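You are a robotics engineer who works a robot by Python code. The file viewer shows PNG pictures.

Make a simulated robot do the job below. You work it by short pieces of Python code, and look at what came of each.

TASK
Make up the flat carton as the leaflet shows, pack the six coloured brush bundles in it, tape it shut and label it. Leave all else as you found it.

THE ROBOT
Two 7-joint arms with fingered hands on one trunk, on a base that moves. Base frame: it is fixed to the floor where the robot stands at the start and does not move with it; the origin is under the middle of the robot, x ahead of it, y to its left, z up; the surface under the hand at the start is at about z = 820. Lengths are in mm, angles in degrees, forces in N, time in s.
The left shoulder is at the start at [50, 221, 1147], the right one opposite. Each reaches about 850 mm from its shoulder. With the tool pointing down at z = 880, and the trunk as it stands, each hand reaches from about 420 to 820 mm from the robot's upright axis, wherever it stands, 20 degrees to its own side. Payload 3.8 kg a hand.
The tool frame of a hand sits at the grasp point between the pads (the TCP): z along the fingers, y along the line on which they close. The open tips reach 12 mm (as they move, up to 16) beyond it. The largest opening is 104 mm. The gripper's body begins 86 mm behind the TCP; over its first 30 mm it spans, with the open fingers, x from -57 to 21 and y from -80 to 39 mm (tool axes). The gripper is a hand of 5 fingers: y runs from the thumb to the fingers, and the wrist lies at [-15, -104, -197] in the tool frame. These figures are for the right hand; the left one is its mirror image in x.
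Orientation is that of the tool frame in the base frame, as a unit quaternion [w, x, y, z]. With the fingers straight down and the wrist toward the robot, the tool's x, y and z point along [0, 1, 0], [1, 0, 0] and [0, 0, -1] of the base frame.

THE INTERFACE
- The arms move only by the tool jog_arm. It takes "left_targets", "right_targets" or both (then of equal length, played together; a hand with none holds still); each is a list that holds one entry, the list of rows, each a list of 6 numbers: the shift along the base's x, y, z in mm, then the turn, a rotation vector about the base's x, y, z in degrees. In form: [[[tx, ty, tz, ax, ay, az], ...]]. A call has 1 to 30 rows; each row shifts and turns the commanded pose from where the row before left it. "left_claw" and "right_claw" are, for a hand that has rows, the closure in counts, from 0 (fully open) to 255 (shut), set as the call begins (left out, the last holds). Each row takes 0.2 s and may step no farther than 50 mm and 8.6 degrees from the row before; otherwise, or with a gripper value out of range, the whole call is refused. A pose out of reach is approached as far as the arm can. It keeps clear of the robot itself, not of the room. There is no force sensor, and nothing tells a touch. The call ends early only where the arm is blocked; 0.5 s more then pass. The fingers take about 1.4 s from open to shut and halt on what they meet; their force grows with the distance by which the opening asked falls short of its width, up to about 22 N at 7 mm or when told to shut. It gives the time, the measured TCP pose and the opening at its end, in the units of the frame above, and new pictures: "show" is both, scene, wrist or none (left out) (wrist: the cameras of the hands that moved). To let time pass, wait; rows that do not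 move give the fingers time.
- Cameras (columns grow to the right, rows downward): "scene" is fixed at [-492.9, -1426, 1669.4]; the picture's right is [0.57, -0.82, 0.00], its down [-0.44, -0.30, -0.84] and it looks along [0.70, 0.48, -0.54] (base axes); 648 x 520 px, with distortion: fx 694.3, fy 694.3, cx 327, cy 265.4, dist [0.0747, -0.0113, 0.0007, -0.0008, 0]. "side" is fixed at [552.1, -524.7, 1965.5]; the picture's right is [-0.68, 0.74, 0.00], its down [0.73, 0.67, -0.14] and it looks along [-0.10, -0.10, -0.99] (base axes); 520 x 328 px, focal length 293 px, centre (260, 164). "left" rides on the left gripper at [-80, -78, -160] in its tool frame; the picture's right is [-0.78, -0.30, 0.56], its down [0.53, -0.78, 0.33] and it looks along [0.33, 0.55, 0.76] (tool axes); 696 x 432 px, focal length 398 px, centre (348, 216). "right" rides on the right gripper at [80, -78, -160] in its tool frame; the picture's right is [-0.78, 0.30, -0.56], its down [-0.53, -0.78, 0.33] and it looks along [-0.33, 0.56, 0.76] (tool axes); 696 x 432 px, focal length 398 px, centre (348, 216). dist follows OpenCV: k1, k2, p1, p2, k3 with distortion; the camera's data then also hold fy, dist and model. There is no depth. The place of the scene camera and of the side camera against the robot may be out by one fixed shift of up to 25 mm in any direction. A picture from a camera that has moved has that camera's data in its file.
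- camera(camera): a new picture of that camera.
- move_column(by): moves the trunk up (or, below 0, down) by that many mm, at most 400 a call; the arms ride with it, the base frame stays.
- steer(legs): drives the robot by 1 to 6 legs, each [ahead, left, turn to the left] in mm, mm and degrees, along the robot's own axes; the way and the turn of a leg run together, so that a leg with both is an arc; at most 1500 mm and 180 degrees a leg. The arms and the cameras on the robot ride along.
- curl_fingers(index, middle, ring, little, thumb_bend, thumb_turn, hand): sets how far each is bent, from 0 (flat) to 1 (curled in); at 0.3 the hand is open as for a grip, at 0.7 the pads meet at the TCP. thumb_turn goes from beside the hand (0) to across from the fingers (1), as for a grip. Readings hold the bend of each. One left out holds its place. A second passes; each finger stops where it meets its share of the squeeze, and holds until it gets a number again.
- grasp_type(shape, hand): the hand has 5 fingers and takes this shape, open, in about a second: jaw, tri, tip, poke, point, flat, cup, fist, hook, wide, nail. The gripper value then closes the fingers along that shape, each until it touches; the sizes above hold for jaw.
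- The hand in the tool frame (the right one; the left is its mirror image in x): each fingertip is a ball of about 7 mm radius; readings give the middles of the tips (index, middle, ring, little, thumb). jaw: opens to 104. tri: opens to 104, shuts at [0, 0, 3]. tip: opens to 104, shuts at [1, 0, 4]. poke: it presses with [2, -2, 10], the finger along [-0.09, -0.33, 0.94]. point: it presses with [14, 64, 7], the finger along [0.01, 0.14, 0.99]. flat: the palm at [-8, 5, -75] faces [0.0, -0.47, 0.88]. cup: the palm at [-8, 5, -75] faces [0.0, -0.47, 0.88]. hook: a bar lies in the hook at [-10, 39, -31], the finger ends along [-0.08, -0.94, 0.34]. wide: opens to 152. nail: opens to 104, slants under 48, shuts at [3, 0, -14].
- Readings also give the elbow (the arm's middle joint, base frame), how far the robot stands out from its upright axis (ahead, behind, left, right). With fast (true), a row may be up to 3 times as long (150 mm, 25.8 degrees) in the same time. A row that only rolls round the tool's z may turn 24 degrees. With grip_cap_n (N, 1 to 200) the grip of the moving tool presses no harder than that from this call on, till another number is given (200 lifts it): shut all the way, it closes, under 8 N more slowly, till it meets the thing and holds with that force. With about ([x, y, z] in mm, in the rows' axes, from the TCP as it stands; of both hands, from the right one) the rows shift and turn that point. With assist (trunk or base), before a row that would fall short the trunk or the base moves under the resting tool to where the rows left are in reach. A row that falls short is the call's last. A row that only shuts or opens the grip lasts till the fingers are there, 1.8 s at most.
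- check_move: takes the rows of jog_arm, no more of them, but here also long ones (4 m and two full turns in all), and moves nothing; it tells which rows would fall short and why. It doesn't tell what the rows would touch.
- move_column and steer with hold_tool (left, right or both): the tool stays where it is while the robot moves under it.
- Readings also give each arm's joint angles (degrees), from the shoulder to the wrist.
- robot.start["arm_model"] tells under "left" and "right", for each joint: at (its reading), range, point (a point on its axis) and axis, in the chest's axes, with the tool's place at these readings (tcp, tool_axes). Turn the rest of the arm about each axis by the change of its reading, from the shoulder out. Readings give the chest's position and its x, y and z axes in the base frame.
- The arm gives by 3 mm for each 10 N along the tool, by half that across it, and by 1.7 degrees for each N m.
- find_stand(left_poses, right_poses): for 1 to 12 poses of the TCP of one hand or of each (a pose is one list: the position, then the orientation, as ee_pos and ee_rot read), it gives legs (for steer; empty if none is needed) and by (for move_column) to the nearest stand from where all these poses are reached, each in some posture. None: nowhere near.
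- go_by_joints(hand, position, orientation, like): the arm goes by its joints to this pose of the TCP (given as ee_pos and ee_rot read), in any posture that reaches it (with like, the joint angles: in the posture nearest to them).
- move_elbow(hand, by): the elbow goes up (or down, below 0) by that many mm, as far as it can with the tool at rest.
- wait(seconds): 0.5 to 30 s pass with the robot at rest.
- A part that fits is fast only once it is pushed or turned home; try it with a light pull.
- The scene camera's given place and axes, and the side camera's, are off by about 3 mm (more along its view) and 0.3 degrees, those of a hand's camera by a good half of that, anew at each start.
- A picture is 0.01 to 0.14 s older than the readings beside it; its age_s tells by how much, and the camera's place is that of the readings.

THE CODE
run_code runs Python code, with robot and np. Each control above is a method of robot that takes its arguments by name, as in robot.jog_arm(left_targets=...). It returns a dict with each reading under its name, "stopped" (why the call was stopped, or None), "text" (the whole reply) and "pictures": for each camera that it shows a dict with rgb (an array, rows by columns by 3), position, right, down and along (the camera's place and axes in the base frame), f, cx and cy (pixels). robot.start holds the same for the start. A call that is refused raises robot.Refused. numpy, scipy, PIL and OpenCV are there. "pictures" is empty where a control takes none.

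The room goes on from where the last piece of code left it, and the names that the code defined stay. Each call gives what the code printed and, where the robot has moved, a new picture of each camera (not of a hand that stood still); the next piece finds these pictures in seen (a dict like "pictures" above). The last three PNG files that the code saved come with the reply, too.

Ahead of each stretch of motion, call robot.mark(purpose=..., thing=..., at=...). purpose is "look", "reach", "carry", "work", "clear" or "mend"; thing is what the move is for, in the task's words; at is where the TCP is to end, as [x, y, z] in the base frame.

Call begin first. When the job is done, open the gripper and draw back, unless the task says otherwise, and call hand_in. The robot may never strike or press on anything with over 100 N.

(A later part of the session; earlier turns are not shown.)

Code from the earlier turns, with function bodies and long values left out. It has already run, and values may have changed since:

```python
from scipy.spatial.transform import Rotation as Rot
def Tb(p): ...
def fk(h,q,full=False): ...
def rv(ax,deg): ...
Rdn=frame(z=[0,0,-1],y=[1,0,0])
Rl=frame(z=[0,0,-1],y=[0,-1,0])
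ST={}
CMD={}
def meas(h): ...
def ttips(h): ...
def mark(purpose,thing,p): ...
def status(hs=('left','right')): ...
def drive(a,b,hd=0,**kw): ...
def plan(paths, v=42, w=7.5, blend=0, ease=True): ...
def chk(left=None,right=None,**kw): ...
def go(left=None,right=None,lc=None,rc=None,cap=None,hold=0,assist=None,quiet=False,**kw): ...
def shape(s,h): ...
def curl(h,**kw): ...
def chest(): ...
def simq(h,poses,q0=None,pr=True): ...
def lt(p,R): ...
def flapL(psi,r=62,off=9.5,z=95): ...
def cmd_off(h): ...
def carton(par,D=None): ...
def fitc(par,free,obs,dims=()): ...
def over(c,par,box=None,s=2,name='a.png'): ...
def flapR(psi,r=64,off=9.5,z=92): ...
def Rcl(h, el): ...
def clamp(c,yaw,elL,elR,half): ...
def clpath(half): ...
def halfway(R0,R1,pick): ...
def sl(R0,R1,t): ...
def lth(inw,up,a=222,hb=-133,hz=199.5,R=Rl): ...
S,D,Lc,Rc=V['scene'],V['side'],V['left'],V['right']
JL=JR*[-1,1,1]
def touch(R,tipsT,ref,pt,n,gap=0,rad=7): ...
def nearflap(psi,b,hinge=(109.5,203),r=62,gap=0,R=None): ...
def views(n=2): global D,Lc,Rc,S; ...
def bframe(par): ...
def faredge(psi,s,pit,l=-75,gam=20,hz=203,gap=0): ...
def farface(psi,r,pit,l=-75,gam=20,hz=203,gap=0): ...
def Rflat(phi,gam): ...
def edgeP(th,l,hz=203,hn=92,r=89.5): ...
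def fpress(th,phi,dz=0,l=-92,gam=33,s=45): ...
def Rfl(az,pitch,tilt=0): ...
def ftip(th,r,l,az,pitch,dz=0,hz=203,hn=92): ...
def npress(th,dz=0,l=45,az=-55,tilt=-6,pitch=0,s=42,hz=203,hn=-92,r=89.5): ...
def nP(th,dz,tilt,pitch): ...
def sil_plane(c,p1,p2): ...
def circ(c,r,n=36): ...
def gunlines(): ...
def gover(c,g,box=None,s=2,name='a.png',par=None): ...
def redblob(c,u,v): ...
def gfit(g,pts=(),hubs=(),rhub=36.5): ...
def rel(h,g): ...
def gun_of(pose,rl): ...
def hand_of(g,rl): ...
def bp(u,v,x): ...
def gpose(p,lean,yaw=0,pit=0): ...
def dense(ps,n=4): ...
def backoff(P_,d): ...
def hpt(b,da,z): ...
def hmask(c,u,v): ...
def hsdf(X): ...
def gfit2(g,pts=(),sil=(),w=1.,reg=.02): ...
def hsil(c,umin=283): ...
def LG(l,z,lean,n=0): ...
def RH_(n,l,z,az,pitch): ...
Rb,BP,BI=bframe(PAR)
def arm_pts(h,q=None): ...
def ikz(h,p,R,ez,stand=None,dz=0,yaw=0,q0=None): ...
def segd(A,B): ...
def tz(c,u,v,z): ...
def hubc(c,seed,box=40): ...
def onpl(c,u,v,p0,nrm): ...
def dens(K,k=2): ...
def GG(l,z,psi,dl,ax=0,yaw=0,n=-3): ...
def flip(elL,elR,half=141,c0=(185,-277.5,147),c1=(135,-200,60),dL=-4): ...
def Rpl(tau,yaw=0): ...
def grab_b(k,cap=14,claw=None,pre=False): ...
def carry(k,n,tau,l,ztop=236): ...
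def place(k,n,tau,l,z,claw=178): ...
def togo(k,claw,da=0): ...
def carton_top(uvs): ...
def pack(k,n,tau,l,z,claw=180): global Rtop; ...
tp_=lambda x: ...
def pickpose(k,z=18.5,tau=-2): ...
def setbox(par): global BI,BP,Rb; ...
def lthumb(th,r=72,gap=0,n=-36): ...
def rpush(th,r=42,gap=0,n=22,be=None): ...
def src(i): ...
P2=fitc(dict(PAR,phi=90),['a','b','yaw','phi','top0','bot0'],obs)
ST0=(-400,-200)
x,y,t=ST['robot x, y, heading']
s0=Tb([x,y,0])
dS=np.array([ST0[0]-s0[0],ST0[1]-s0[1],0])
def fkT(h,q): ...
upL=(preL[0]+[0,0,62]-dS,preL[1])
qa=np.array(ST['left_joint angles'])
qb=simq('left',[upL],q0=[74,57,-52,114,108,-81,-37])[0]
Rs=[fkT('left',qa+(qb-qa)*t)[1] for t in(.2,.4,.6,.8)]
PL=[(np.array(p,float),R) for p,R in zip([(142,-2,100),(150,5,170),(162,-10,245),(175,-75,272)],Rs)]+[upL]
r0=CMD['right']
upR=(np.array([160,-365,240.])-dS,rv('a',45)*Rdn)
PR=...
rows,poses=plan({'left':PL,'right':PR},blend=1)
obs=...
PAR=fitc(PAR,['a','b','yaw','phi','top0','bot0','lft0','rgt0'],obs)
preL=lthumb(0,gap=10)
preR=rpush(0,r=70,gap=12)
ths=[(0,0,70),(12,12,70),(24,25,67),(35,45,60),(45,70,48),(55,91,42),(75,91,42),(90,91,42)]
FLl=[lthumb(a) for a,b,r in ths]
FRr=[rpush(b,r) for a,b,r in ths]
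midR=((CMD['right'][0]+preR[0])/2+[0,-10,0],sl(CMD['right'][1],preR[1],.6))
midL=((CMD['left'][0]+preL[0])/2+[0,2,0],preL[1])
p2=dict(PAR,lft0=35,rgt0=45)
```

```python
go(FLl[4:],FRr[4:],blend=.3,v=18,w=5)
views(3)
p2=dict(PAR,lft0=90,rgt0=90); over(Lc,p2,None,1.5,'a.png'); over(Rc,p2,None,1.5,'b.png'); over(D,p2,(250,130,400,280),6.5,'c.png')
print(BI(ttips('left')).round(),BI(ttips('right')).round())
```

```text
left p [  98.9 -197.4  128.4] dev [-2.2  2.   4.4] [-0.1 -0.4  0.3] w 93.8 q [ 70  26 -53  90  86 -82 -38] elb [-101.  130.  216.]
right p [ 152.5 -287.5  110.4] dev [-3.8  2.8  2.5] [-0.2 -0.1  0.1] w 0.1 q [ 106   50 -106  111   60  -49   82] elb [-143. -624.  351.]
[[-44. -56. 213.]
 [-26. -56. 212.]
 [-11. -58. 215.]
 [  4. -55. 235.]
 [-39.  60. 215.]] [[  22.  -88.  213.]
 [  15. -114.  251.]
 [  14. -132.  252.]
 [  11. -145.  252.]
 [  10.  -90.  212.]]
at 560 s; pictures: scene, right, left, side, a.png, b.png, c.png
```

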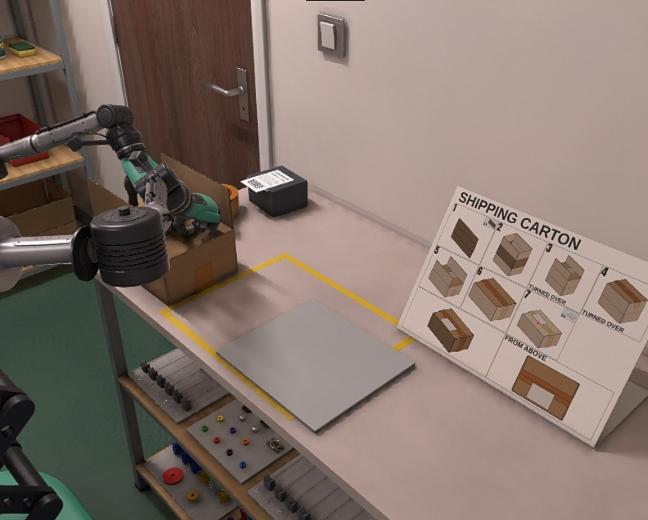

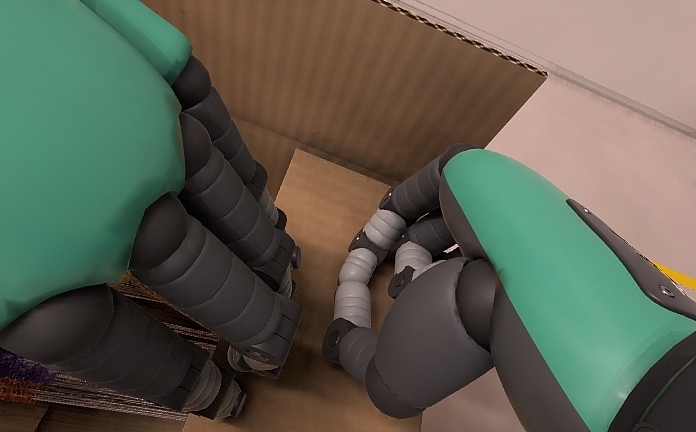

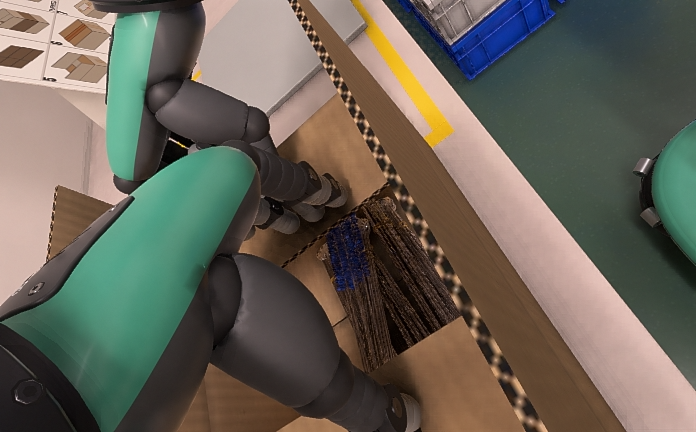

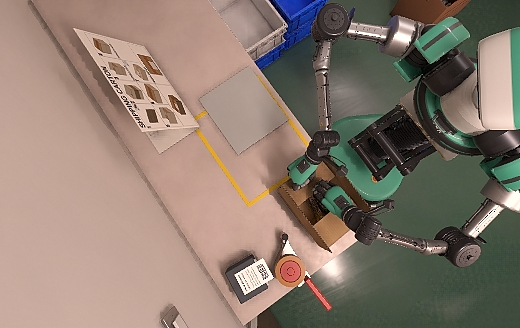

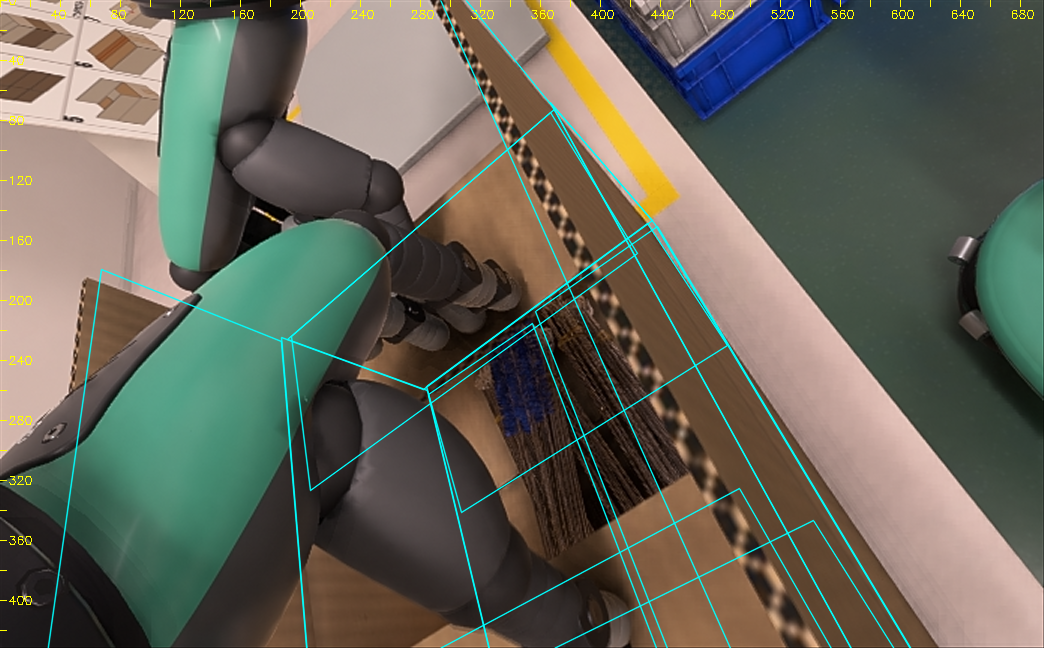

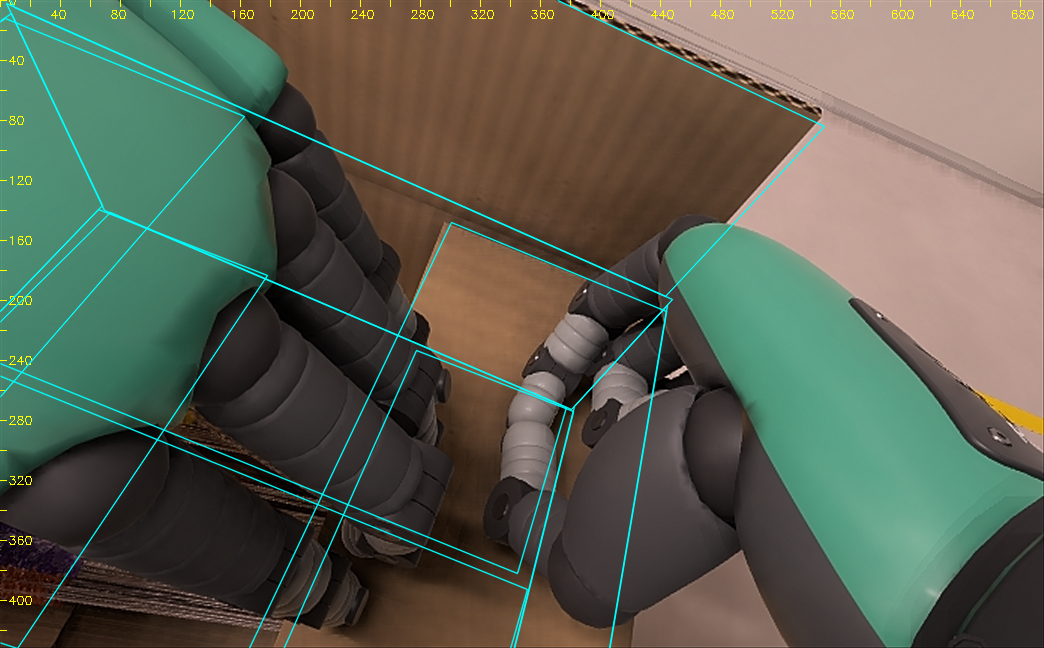

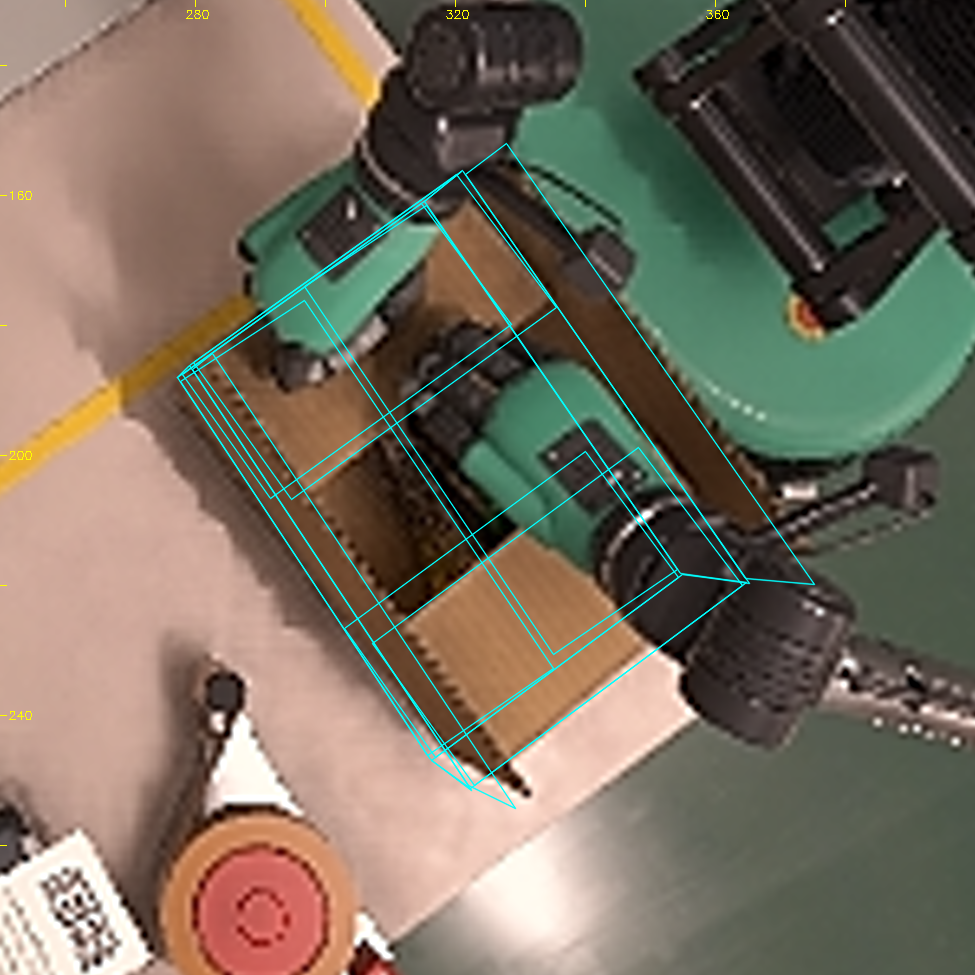

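```python
obs=[('top0R',Rc,548,75),('top0R',Lc,58,186),('rgt0R',Rc,296,149),('top0T',D,331,251.8),('bot1Bc',S,166,303.6),('top1Rc',S,238,270),('bot0O',S,89,180),('top0T',S,161,154)]
PAR=fitc(dict(PAR,lft0=88,rgt0=90),['a','b','yaw','phi','top0','bot0','rgt0'],obs); setbox(PAR)
p,R=CMD['right']; F0=fpress(4,20,70,l=-110); HL=(BP(-36,0,205.5),Rb*Rl)
mark('reach','far long flap of the carton',fpress(4,20,8,l=-100)[0])
pr=[(p+[0,-12,32],R),((p+F0[0])/2+[0,-18,20],sl(R,F0[1],.5)),F0]
chk([HL]*3,pr,blend=.6)
go([HL]*3,pr,blend=.6,v=32)
shape('flat','right')
go(right=[fpress(4,20,8,l=-100)],v=30)
views(3)
over(Lc,PAR,None,1.5,'a.png'); over(Rc,PAR,None,1.5,'b.png'); over(S,PAR,(80,100,280,320),4.5,'c.png')
print(BI(ttips('left')).round(),BI(ttips('right')).round())
```

```text
{'a': 131.6, 'b': -202.4, 'yaw': 2.1, 'phi': 89.0, 'top0': -0.6, 'bot0': 5.7, 'rgt0': 92.0} {} res [2.0, 2.0, 4.0, 3.0, 3.0, 3.0, 11.0, 4.0]
7 rows: every row is in reach
left fingertips at the last pose, as now bent (base frame): [[348.0, -411.0, 936.0], [364.0, -415.0, 935.0], [380.0, -419.0, 938.0], [396.0, -419.0, 958.0], [374.0, -300.0, 938.0]]
right fingertips at the last pose, as now bent (base frame): [[408.0, -480.0, 1056.0], [395.0, -506.0, 1093.0], [399.0, -524.0, 1096.0], [400.0, -537.0, 1098.0], [400.0, -485.0, 1053.0]]
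left p [  94.8 -203.   121.2] dev [-0.8  0.7  2.7] [-0.2 -0.6 -0.1] w 93.3 q [ 70  27 -55  93  85 -79 -33] elb [-107.  136.  212.]
right p [ 166.9 -315.6  223.5] dev [-2.7  1.6  4.3] [-0.1 -0.2  0.1] w 0.1 q [ 115   62 -104  110   88  -32   25] elb [-195. -658.  368.]
right flat [0.02, 0.04, 0.06, 0.19, 0.34, 0.29] [[10.2, 93.5, -22.0], [-10.7, 101.2, -15.0], [-31.6, 91.3, -18.2], [-56.8, 63.9, -25.0], [43.6, 54.4, -45.6]]
right p [ 163.6 -305.5  160.3] dev [-5.6  1.7  3.1] [-0.1 -0.3  0.2] w 96.3 q [ 108   61 -106  111   74  -26   34] elb [-189. -659.  349.]
[[-45. -58. 205.]
 [-29. -59. 204.]
 [-12. -60. 208.]
 [  3. -57. 228.]
 [-40.  56. 206.]] [[  98.  -61.  305.]
 [ 118.  -73.  300.]
 [ 121.  -95.  297.]
 [ 111. -129.  296.]
 [  45.  -62.  318.]]
at 568 s; pictures: scene, right, left, side, a.png, b.png, c.png
```

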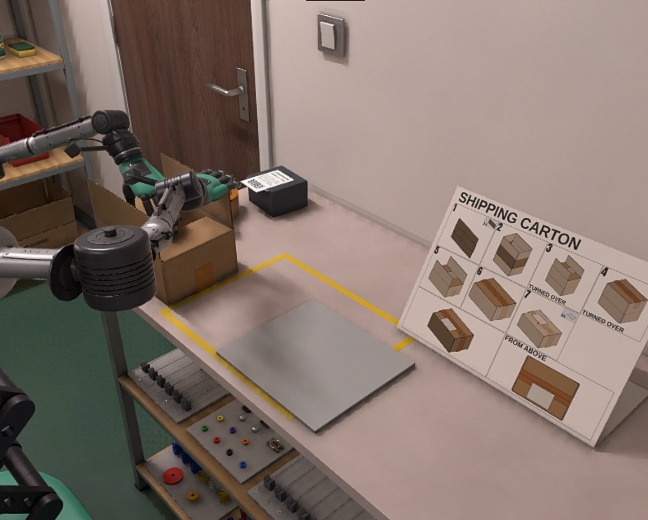

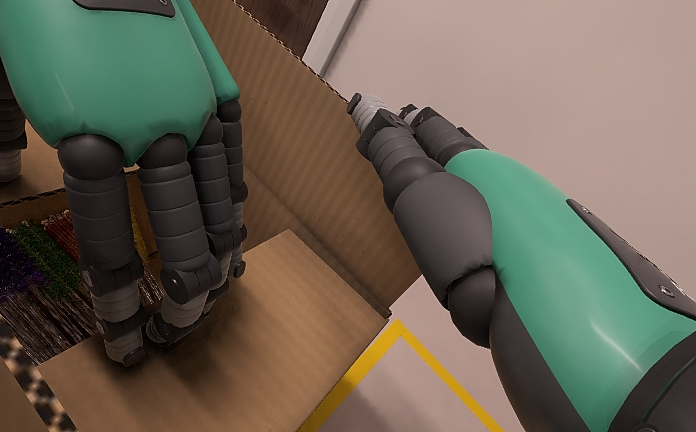

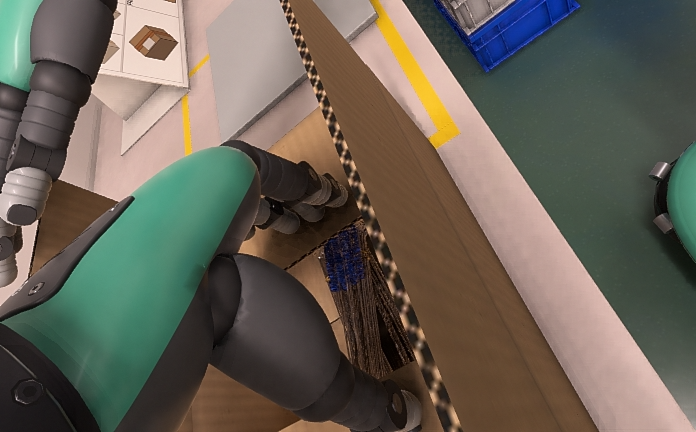

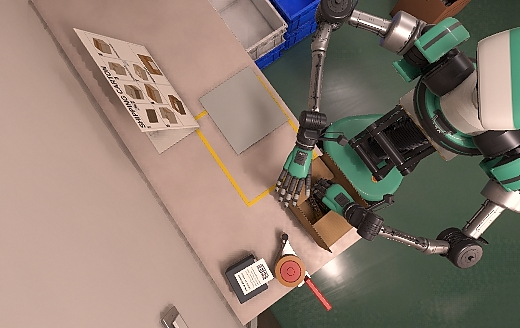

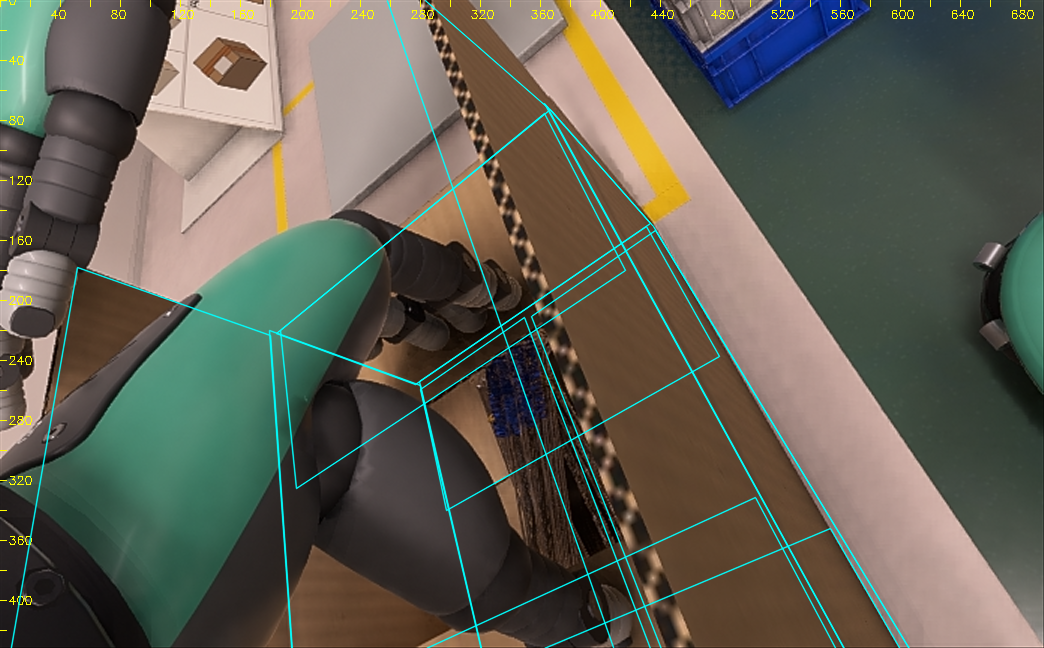

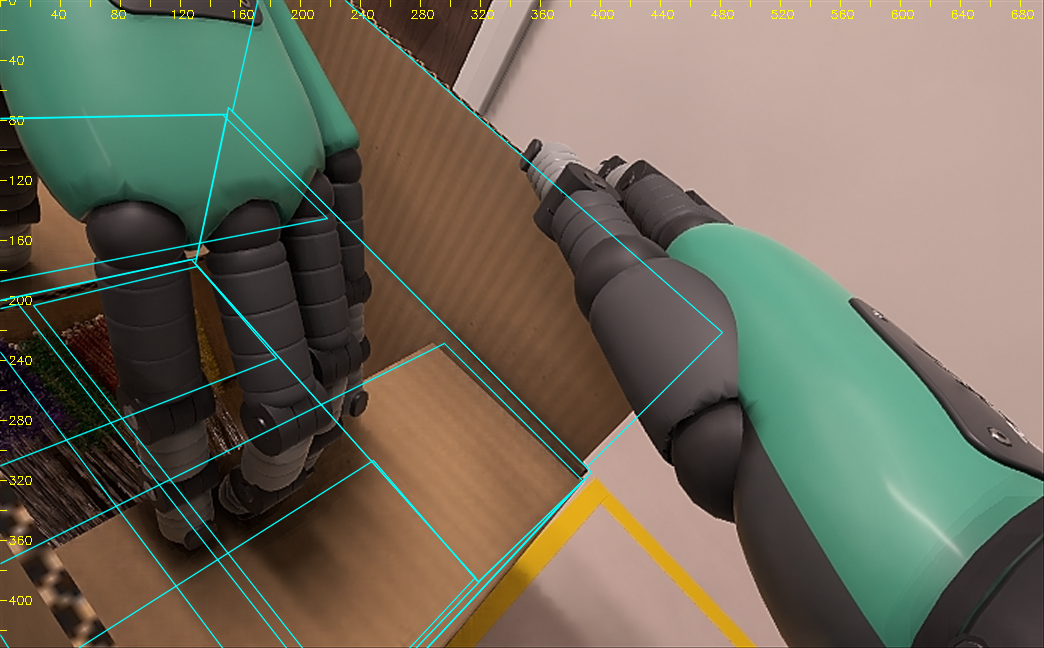

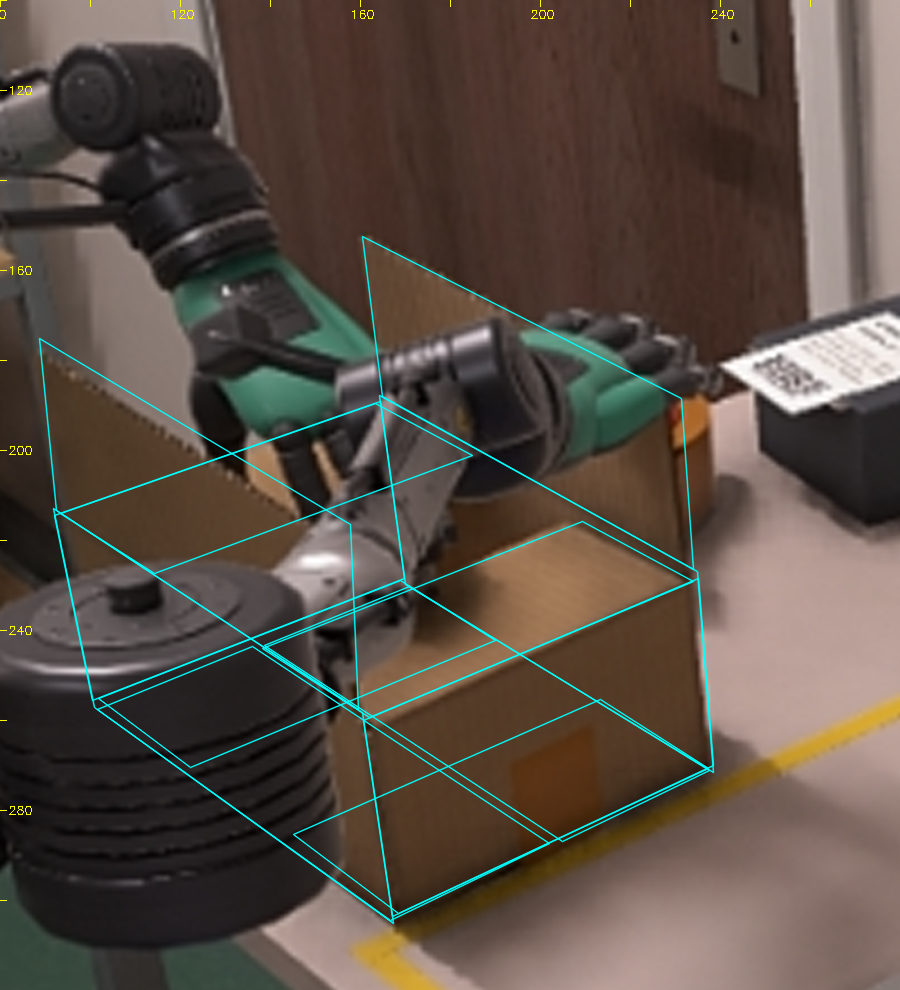

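```python
CMD['right']=meas('right')
mark('work','far long flap of the carton',ftip(90,52,-72,65,48,-8)[0])
HL=(BP(-36,5,205),Rb*Rl)
go([HL],[fpress(2,20,-10,l=-96)],v=14)
print(ST['right_bend'])
go(right=[fpress(6,20,-15,l=-96),fpress(18,21,-15,l=-97),fpress(30,25,-14,l=-98)],v=12)
views(3)
p2=dict(PAR,top0=30,bot0=0)
over(Lc,p2,None,1.5,'a.png'); over(Rc,p2,None,1.5,'b.png'); over(S,p2,(80,100,280,320),4.5,'c.png')
print(BI(ttips('left')).round(),BI(ttips('right')).round())
```

```text
left p [  92.6 -198.3  122. ] dev [-2.8  0.3  4. ] [-0.4 -0.6  0.1] w 93.9 q [ 70  28 -54  94  85 -79 -33] elb [-106.  138.  214.]
right p [ 174.  -304.2  141.6] dev [ 1.8 -1.1  2.2] [ 0.5 -0.6  0.1] w 0.0 q [ 105   59 -106  108   73  -23   34] elb [-180. -656.  341.]
[0.0, 0.0, 0.0, 0.0, 0.32, 0.0]
right p [ 127.8 -305.4  135.5] dev [1.8 1.4 7.3] [ 0.7 -1.8  0.1] w 96.1 q [ 105   64 -106  116   71  -26   38] elb [-198. -670.  344.]
[[-46. -52. 204.]
 [-29. -54. 203.]
 [-13. -55. 207.]
 [  3. -52. 227.]
 [-42.  62. 204.]] [[  65.  -58.  275.]
 [  85.  -72.  270.]
 [  86.  -96.  263.]
 [  78. -128.  266.]
 [  14.  -61.  291.]]
at 574 s; pictures: scene, right, left, side, a.png, b.png, c.png
```

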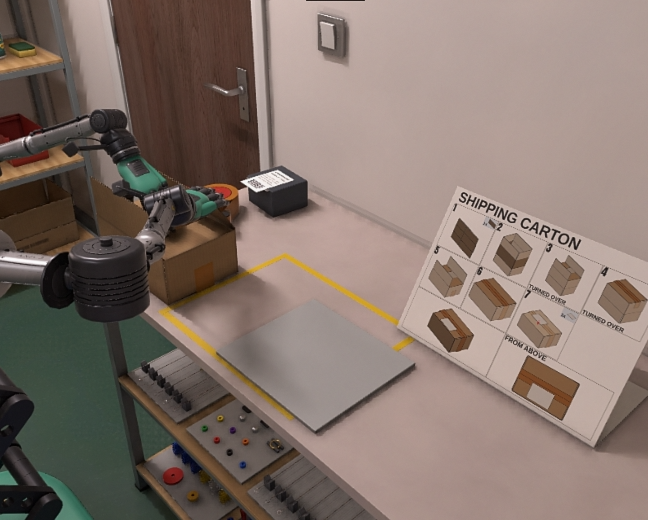

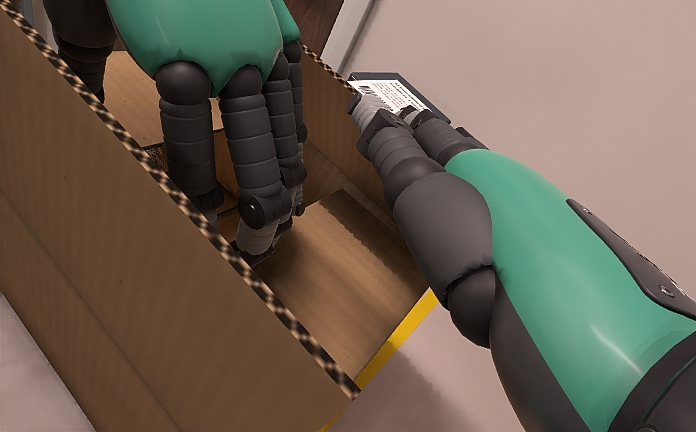

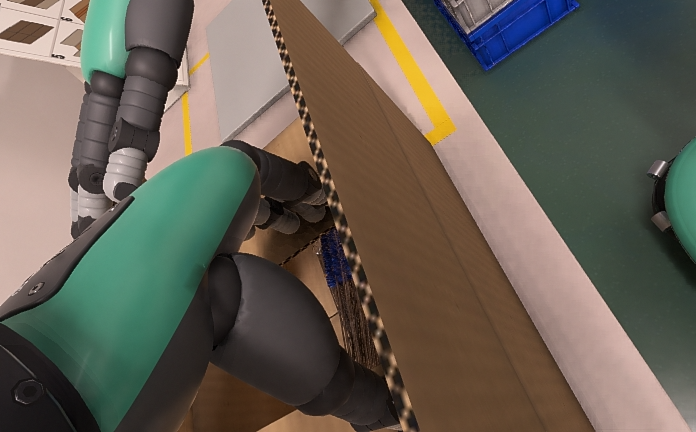

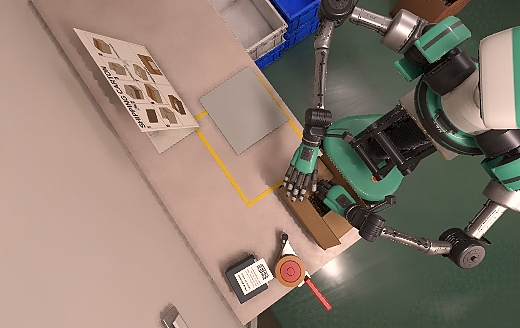

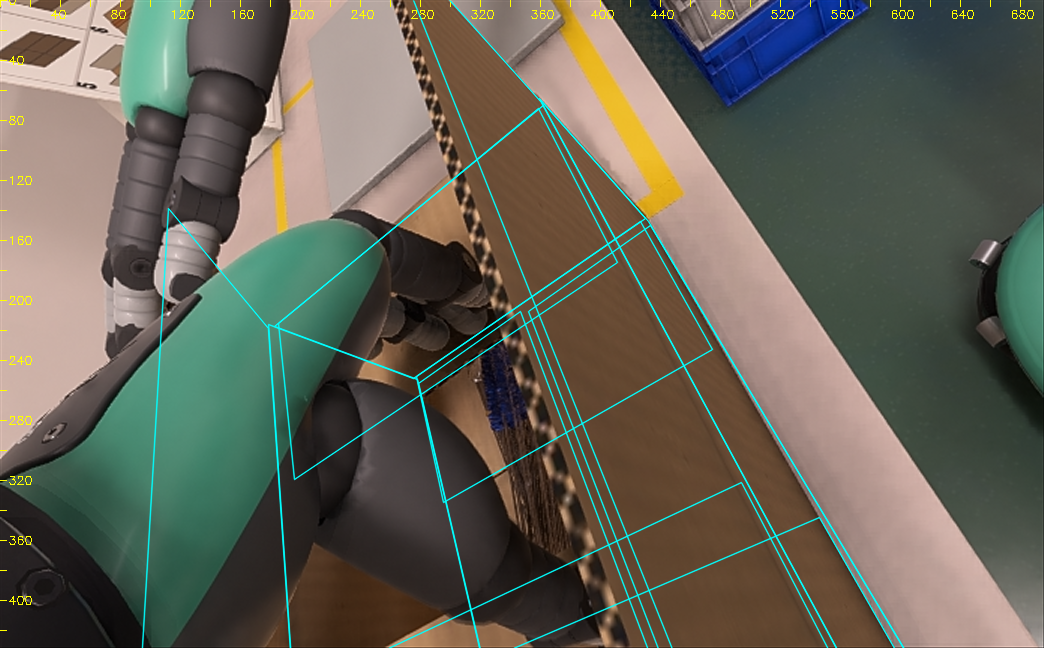

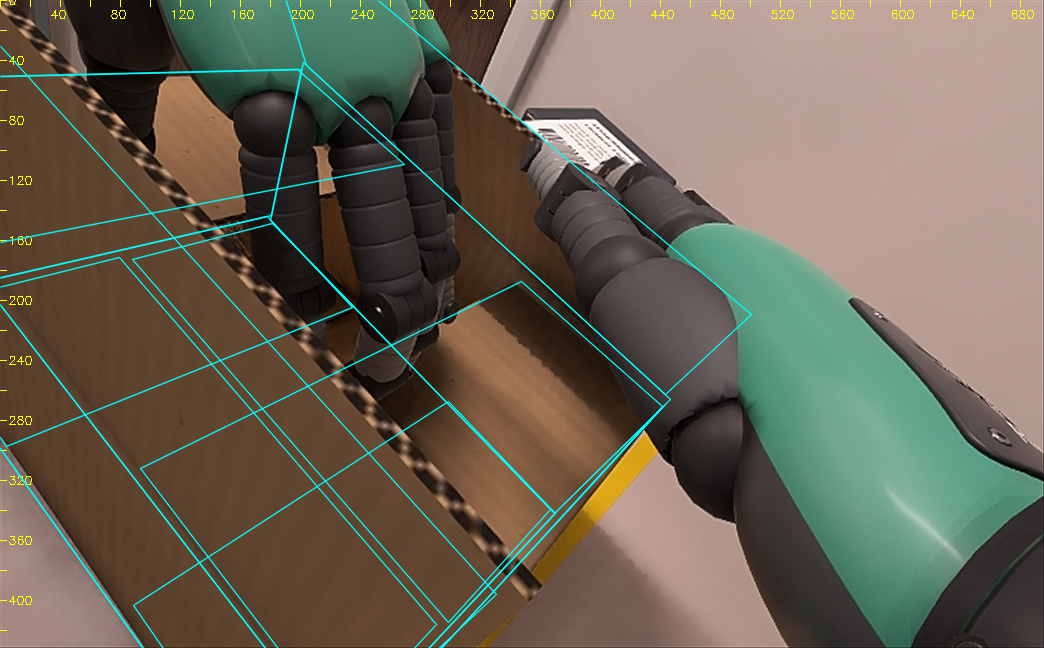

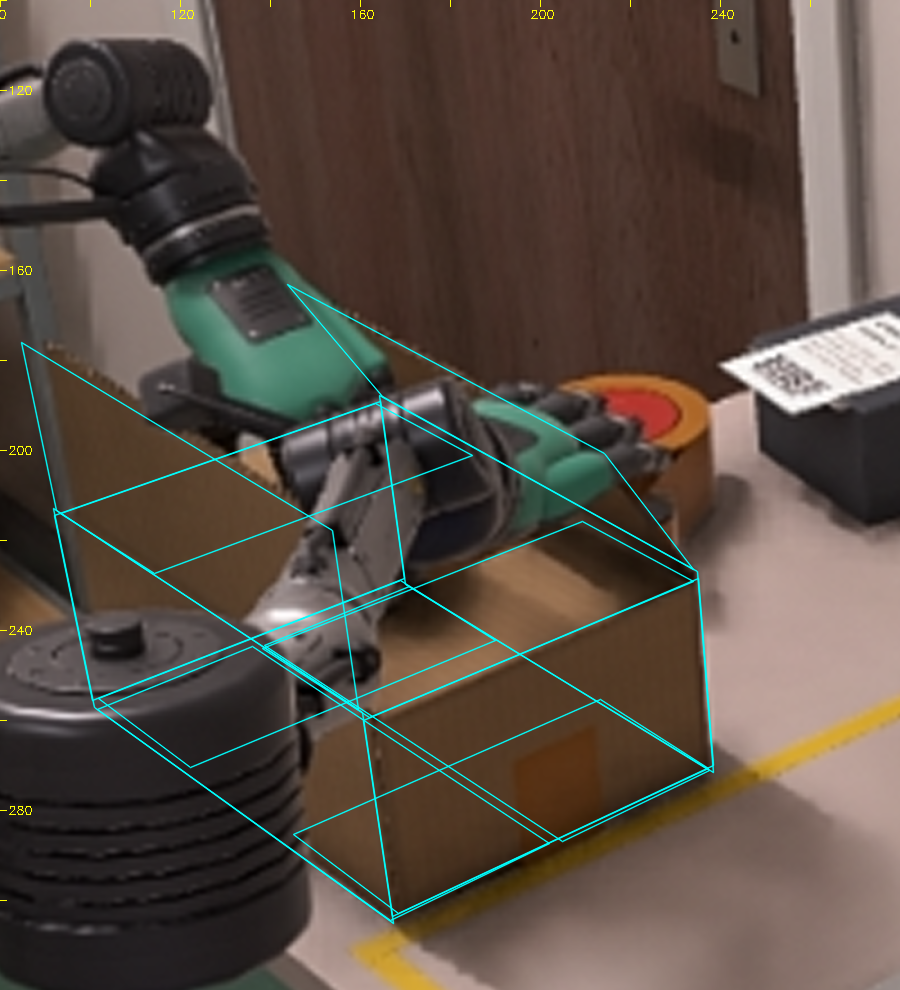

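```python
RlB=Rb*Rl
Rpath=[fpress(33,26,-13,l=-97),fpress(42,30,-11,l=-97),fpress(56,35,-9,l=-96),ftip(74,52,-72,48,40,-5),ftip(90,52,-72,65,48,-7)]
pre=npress(0,12,s=27)
Lpath=[(BP(-38,42,228),RlB),(BP(-42,66,280),RlB),(BP(-55,72,308),sl(RlB,pre[1],.12)),(BP(-68,72,322),sl(RlB,pre[1],.25)),(BP(-80,70,330),sl(RlB,pre[1],.36))]
chk(Lpath,Rpath,v=26,w=6)
go(Lpath,Rpath,v=26,w=6)
curl('right',thumb_turn=.97,thumb_bend=.3)
mark('reach','near long flap of the carton',nP(0,22,-5,0)[0])
shape('flat','left')
views(3)
p2=dict(PAR,top0=90,bot0=3)
over(Lc,p2,None,1.5,'a.png'); over(Rc,p2,None,1.5,'b.png'); over(S,p2,(80,100,280,320),4.5,'c.png')
status(); print(BI(ttips('left')).round(),BI(ttips('right')).round())
chk(left=[nP(0,22,-5,0),nP(0,-12,-5,0),nP(15,-12,-4,0),nP(32,-10,-2,2),nP(50,-7,0,6),nP(70,-4,0,10),nP(90,-1,0,12)])
```

```text
15 rows: every row is in reach
left fingertips at the last pose, as now bent (base frame): [[328.0, -336.0, 1074.0], [345.0, -336.0, 1075.0], [361.0, -336.0, 1079.0], [375.0, -328.0, 1099.0], [332.0, -225.0, 1049.0]]
right fingertips at the last pose, as now bent (base frame): [[405.0, -436.0, 944.0], [428.0, -442.0, 937.0], [442.0, -460.0, 943.0], [449.0, -490.0, 959.0], [363.0, -448.0, 973.0]]
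left p [  45.5 -134.7  244.7] dev [-3.6  0.6  1.7] [-0.3 -0.4  0.2] w 103.2 q [ 65  48 -37 118  93 -73 -19] elb [-163.  227.  238.]
right p [ 125.1 -367.   122.2] dev [3.4 1.4 3.3] [ 1.1 -0.4 -0.5] w 96.1 q [ 109   52 -104   95  109  -60  -29] elb [-152. -629.  360.]
right [0.04, 0.0, 0.0, 0.01, 0.32, 0.18] [[11.1, 92.5, -21.7], [-11.2, 108.2, -22.2], [-31.7, 97.4, -24.2], [-54.4, 74.9, -36.2], [76.3, 23.3, -37.4]]
left flat [0.02, 0.01, 0.01, 0.04, 0.34, 0.2] [[-11.2, 94.4, -20.8], [11.3, 104.0, -17.7], [33.5, 96.3, -21.4], [53.0, 73.0, -32.6], [-48.2, 52.4, -44.8]]
left p [  45.4 -134.4  244.6] dev [-3.7  0.9  1.6] [-0.3 -0.4  0.2] w 96.0 q [ 65  48 -37 118  93 -73 -19] elb [-163.  231.  235.]
right p [ 124.7 -367.8  121.5] dev [3.  0.6 2.6] [ 1.2 -0.7 -0.1] w 119.1 q [ 109   52 -104   95  109  -60  -29] elb [-154. -635.  361.]
[[ -80.  -16.  374.]
 [ -56.  -21.  376.]
 [ -36.   -9.  379.]
 [ -23.   20.  386.]
 [-127.   21.  384.]] [[  17.  -75.  214.]
 [  44.  -70.  212.]
 [  58.  -88.  216.]
 [  70. -116.  232.]
 [ -95. -143.  239.]]
9 rows: every row is in reach
left fingertips at the last pose, as now bent (base frame): [[391.0, -352.0, 934.0], [415.0, -354.0, 935.0], [432.0, -337.0, 935.0], [440.0, -306.0, 936.0], [338.0, -322.0, 938.0]]
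at 582 s; pictures: scene, right, left, side, a.png, b.png, c.png
```

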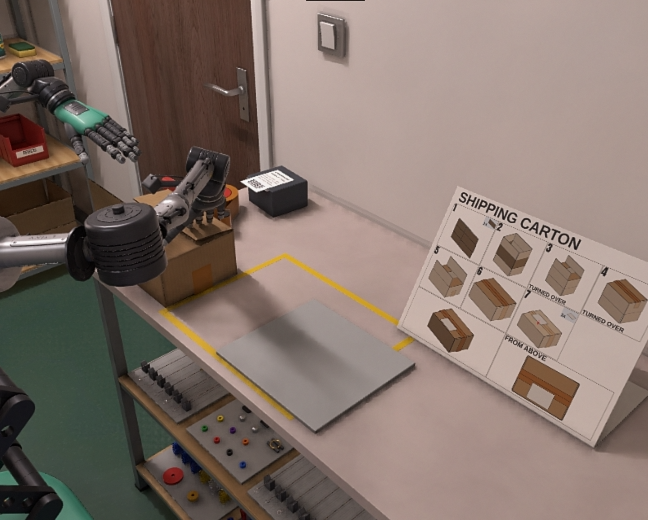

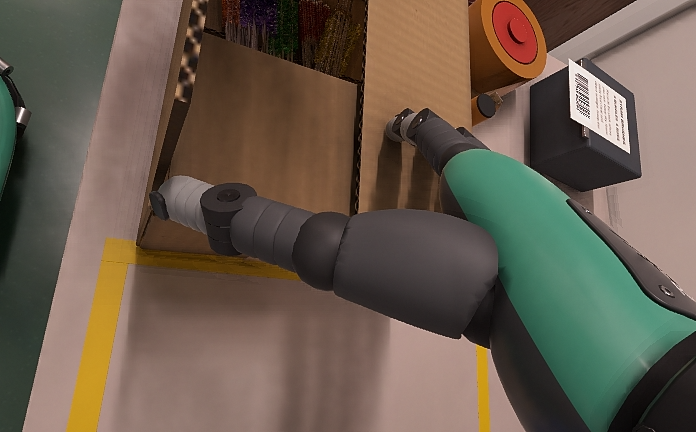

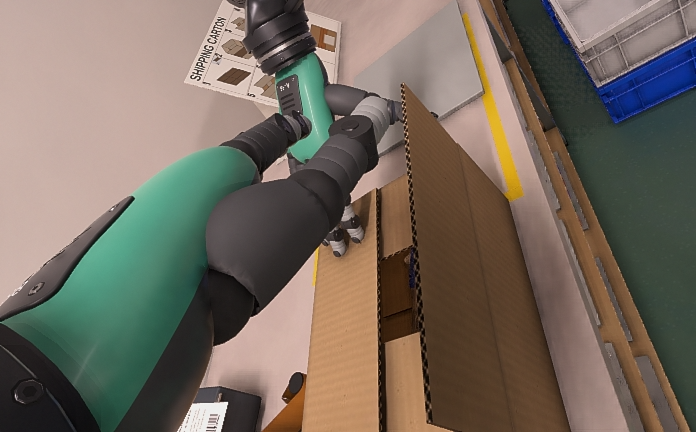

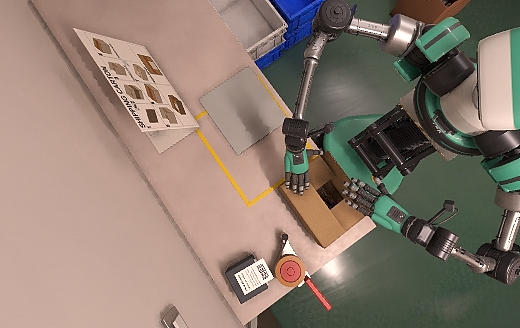

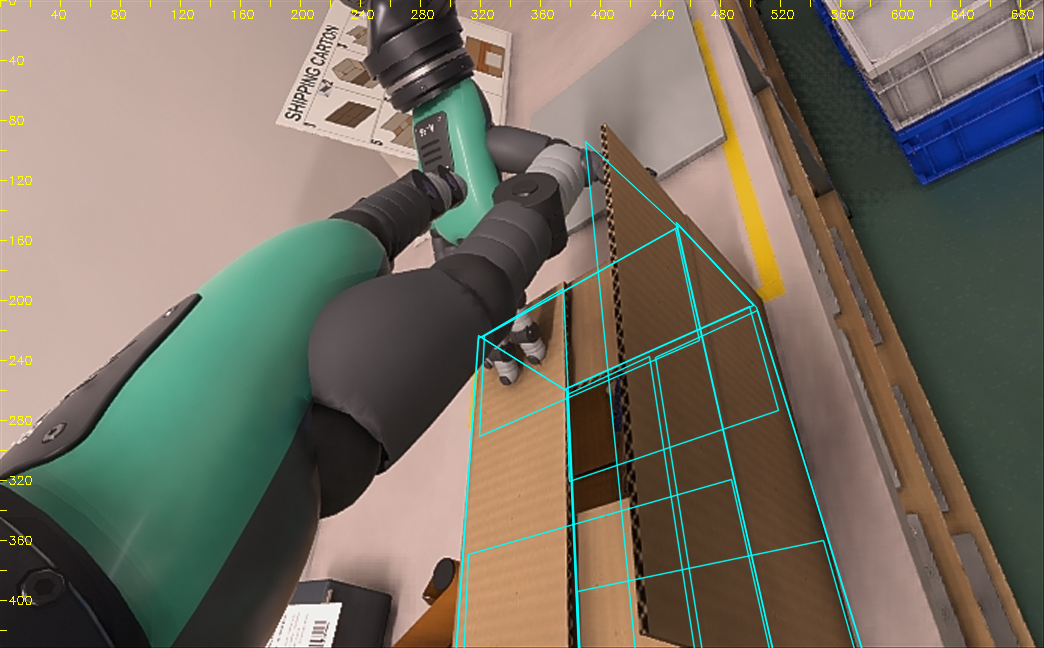

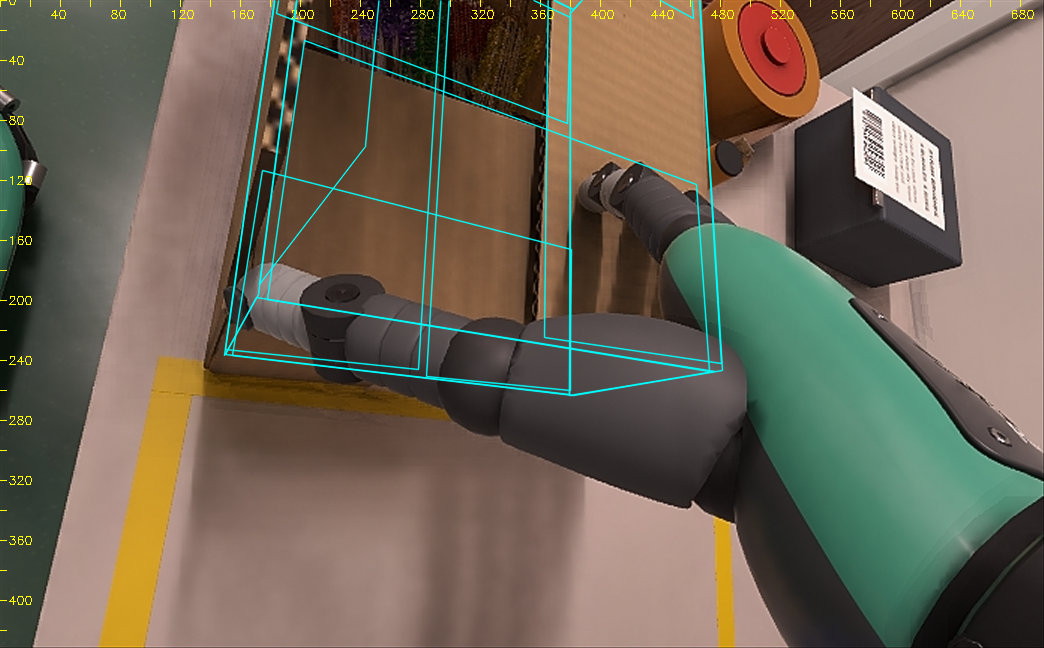

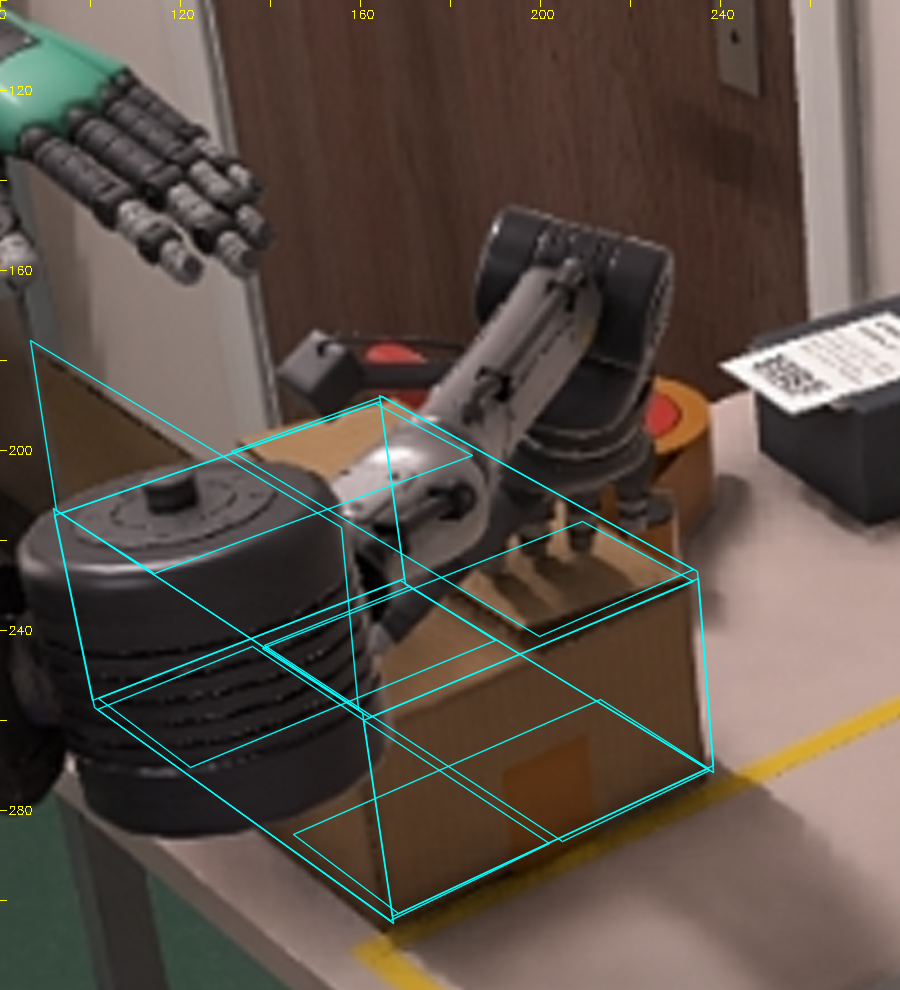

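```python
obs=[('bot0B',Lc,403,84),('bot0O',Lc,428,422),('top0R',Lc,377,188),('bot0Bc',Rc,139,246),('bot0B',Rc,182,101),('bot1Bc',S,165.5,306.5),('top1Rc',S,237,272.5),('top0T',S,133,198),('top0R',S,199,240),('top0Tc',D,325,248)]
PAR=fitc(dict(PAR,top0=86,bot0=0),['a','b','yaw','phi','top0','bot0'],obs); setbox(PAR)
print(BI(ttips('right')).round())
CMD['left']=meas('left')
go(left=[nP(0,22,-5,0)])
mark('work','near long flap of the carton',nP(90,-1,0,12)[0])
go(left=[nP(0,-11,-5,0)],v=18)
go(left=[nP(15,-12,-4,0),nP(32,-10,-2,2)],v=16)
views(3)
p2=dict(PAR,bot0=32)
over(Lc,p2,None,1.5,'a.png'); over(Rc,p2,None,1.5,'b.png'); over(S,p2,(80,100,280,320),4.5,'c.png')
status(); print(BI(ttips('left')).round(),BI(ttips('right')).round())
```

```text
{'a': 130.0, 'b': -207.6, 'yaw': 0.1, 'phi': 92.2, 'top0': 86.9, 'bot0': -1.1} {} res [3.0, 1.0, 1.0, 21.0, 2.0, 2.0, 1.0, 2.0, 4.0, 3.0]
[[  21.  -69.  214.]
 [  48.  -63.  212.]
 [  63.  -81.  216.]
 [  76. -108.  232.]
 [ -89. -140.  239.]]
left p [  13.8 -141.2  153.7] dev [ 2.4  0.4 -0.8] [ 0.1  0.3 -0. ] w 0.0 q [ 19  67 -27 139  67 -22  -7] elb [-299.  286.  211.]
left p [  12.5 -140.6  129.2] dev [1.1 1.  7.7] [ 0.6 -1.2 -0.2] w 0.0 q [ 17  67 -29 137  66 -18 -11] elb [-304.  288.  206.]
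left p [  53.3 -138.2  116.4] dev [-0.4  1.2  4.5] [ 0.3 -0.7 -0. ] w 0.0 q [ 28  61 -35 128  75 -25 -17] elb [-276.  271.  188.]
left p [  53.3 -138.2  116.4] dev [-0.4  1.2  4.5] [ 0.3 -0.7 -0. ] w 0.0 q [ 28  61 -35 128  75 -25 -17] elb [-276.  271.  188.]
right p [ 124.4 -366.2  120.9] dev [2.6 2.2 2. ] [ 1.1 -0.7 -0.1] w 139.1 q [ 109   52 -104   95  109  -60  -29] elb [-153. -633.  358.]
[[ -55.    8.  281.]
 [ -29.   11.  283.]
 [ -17.   32.  281.]
 [ -13.   65.  281.]
 [-104.   31.  272.]] [[  21.  -68.  213.]
 [  48.  -62.  211.]
 [  63.  -79.  215.]
 [  75. -107.  231.]
 [ -34. -211.  217.]]
at 586 s; pictures: scene, right, left, side, a.png, b.png, c.png
```

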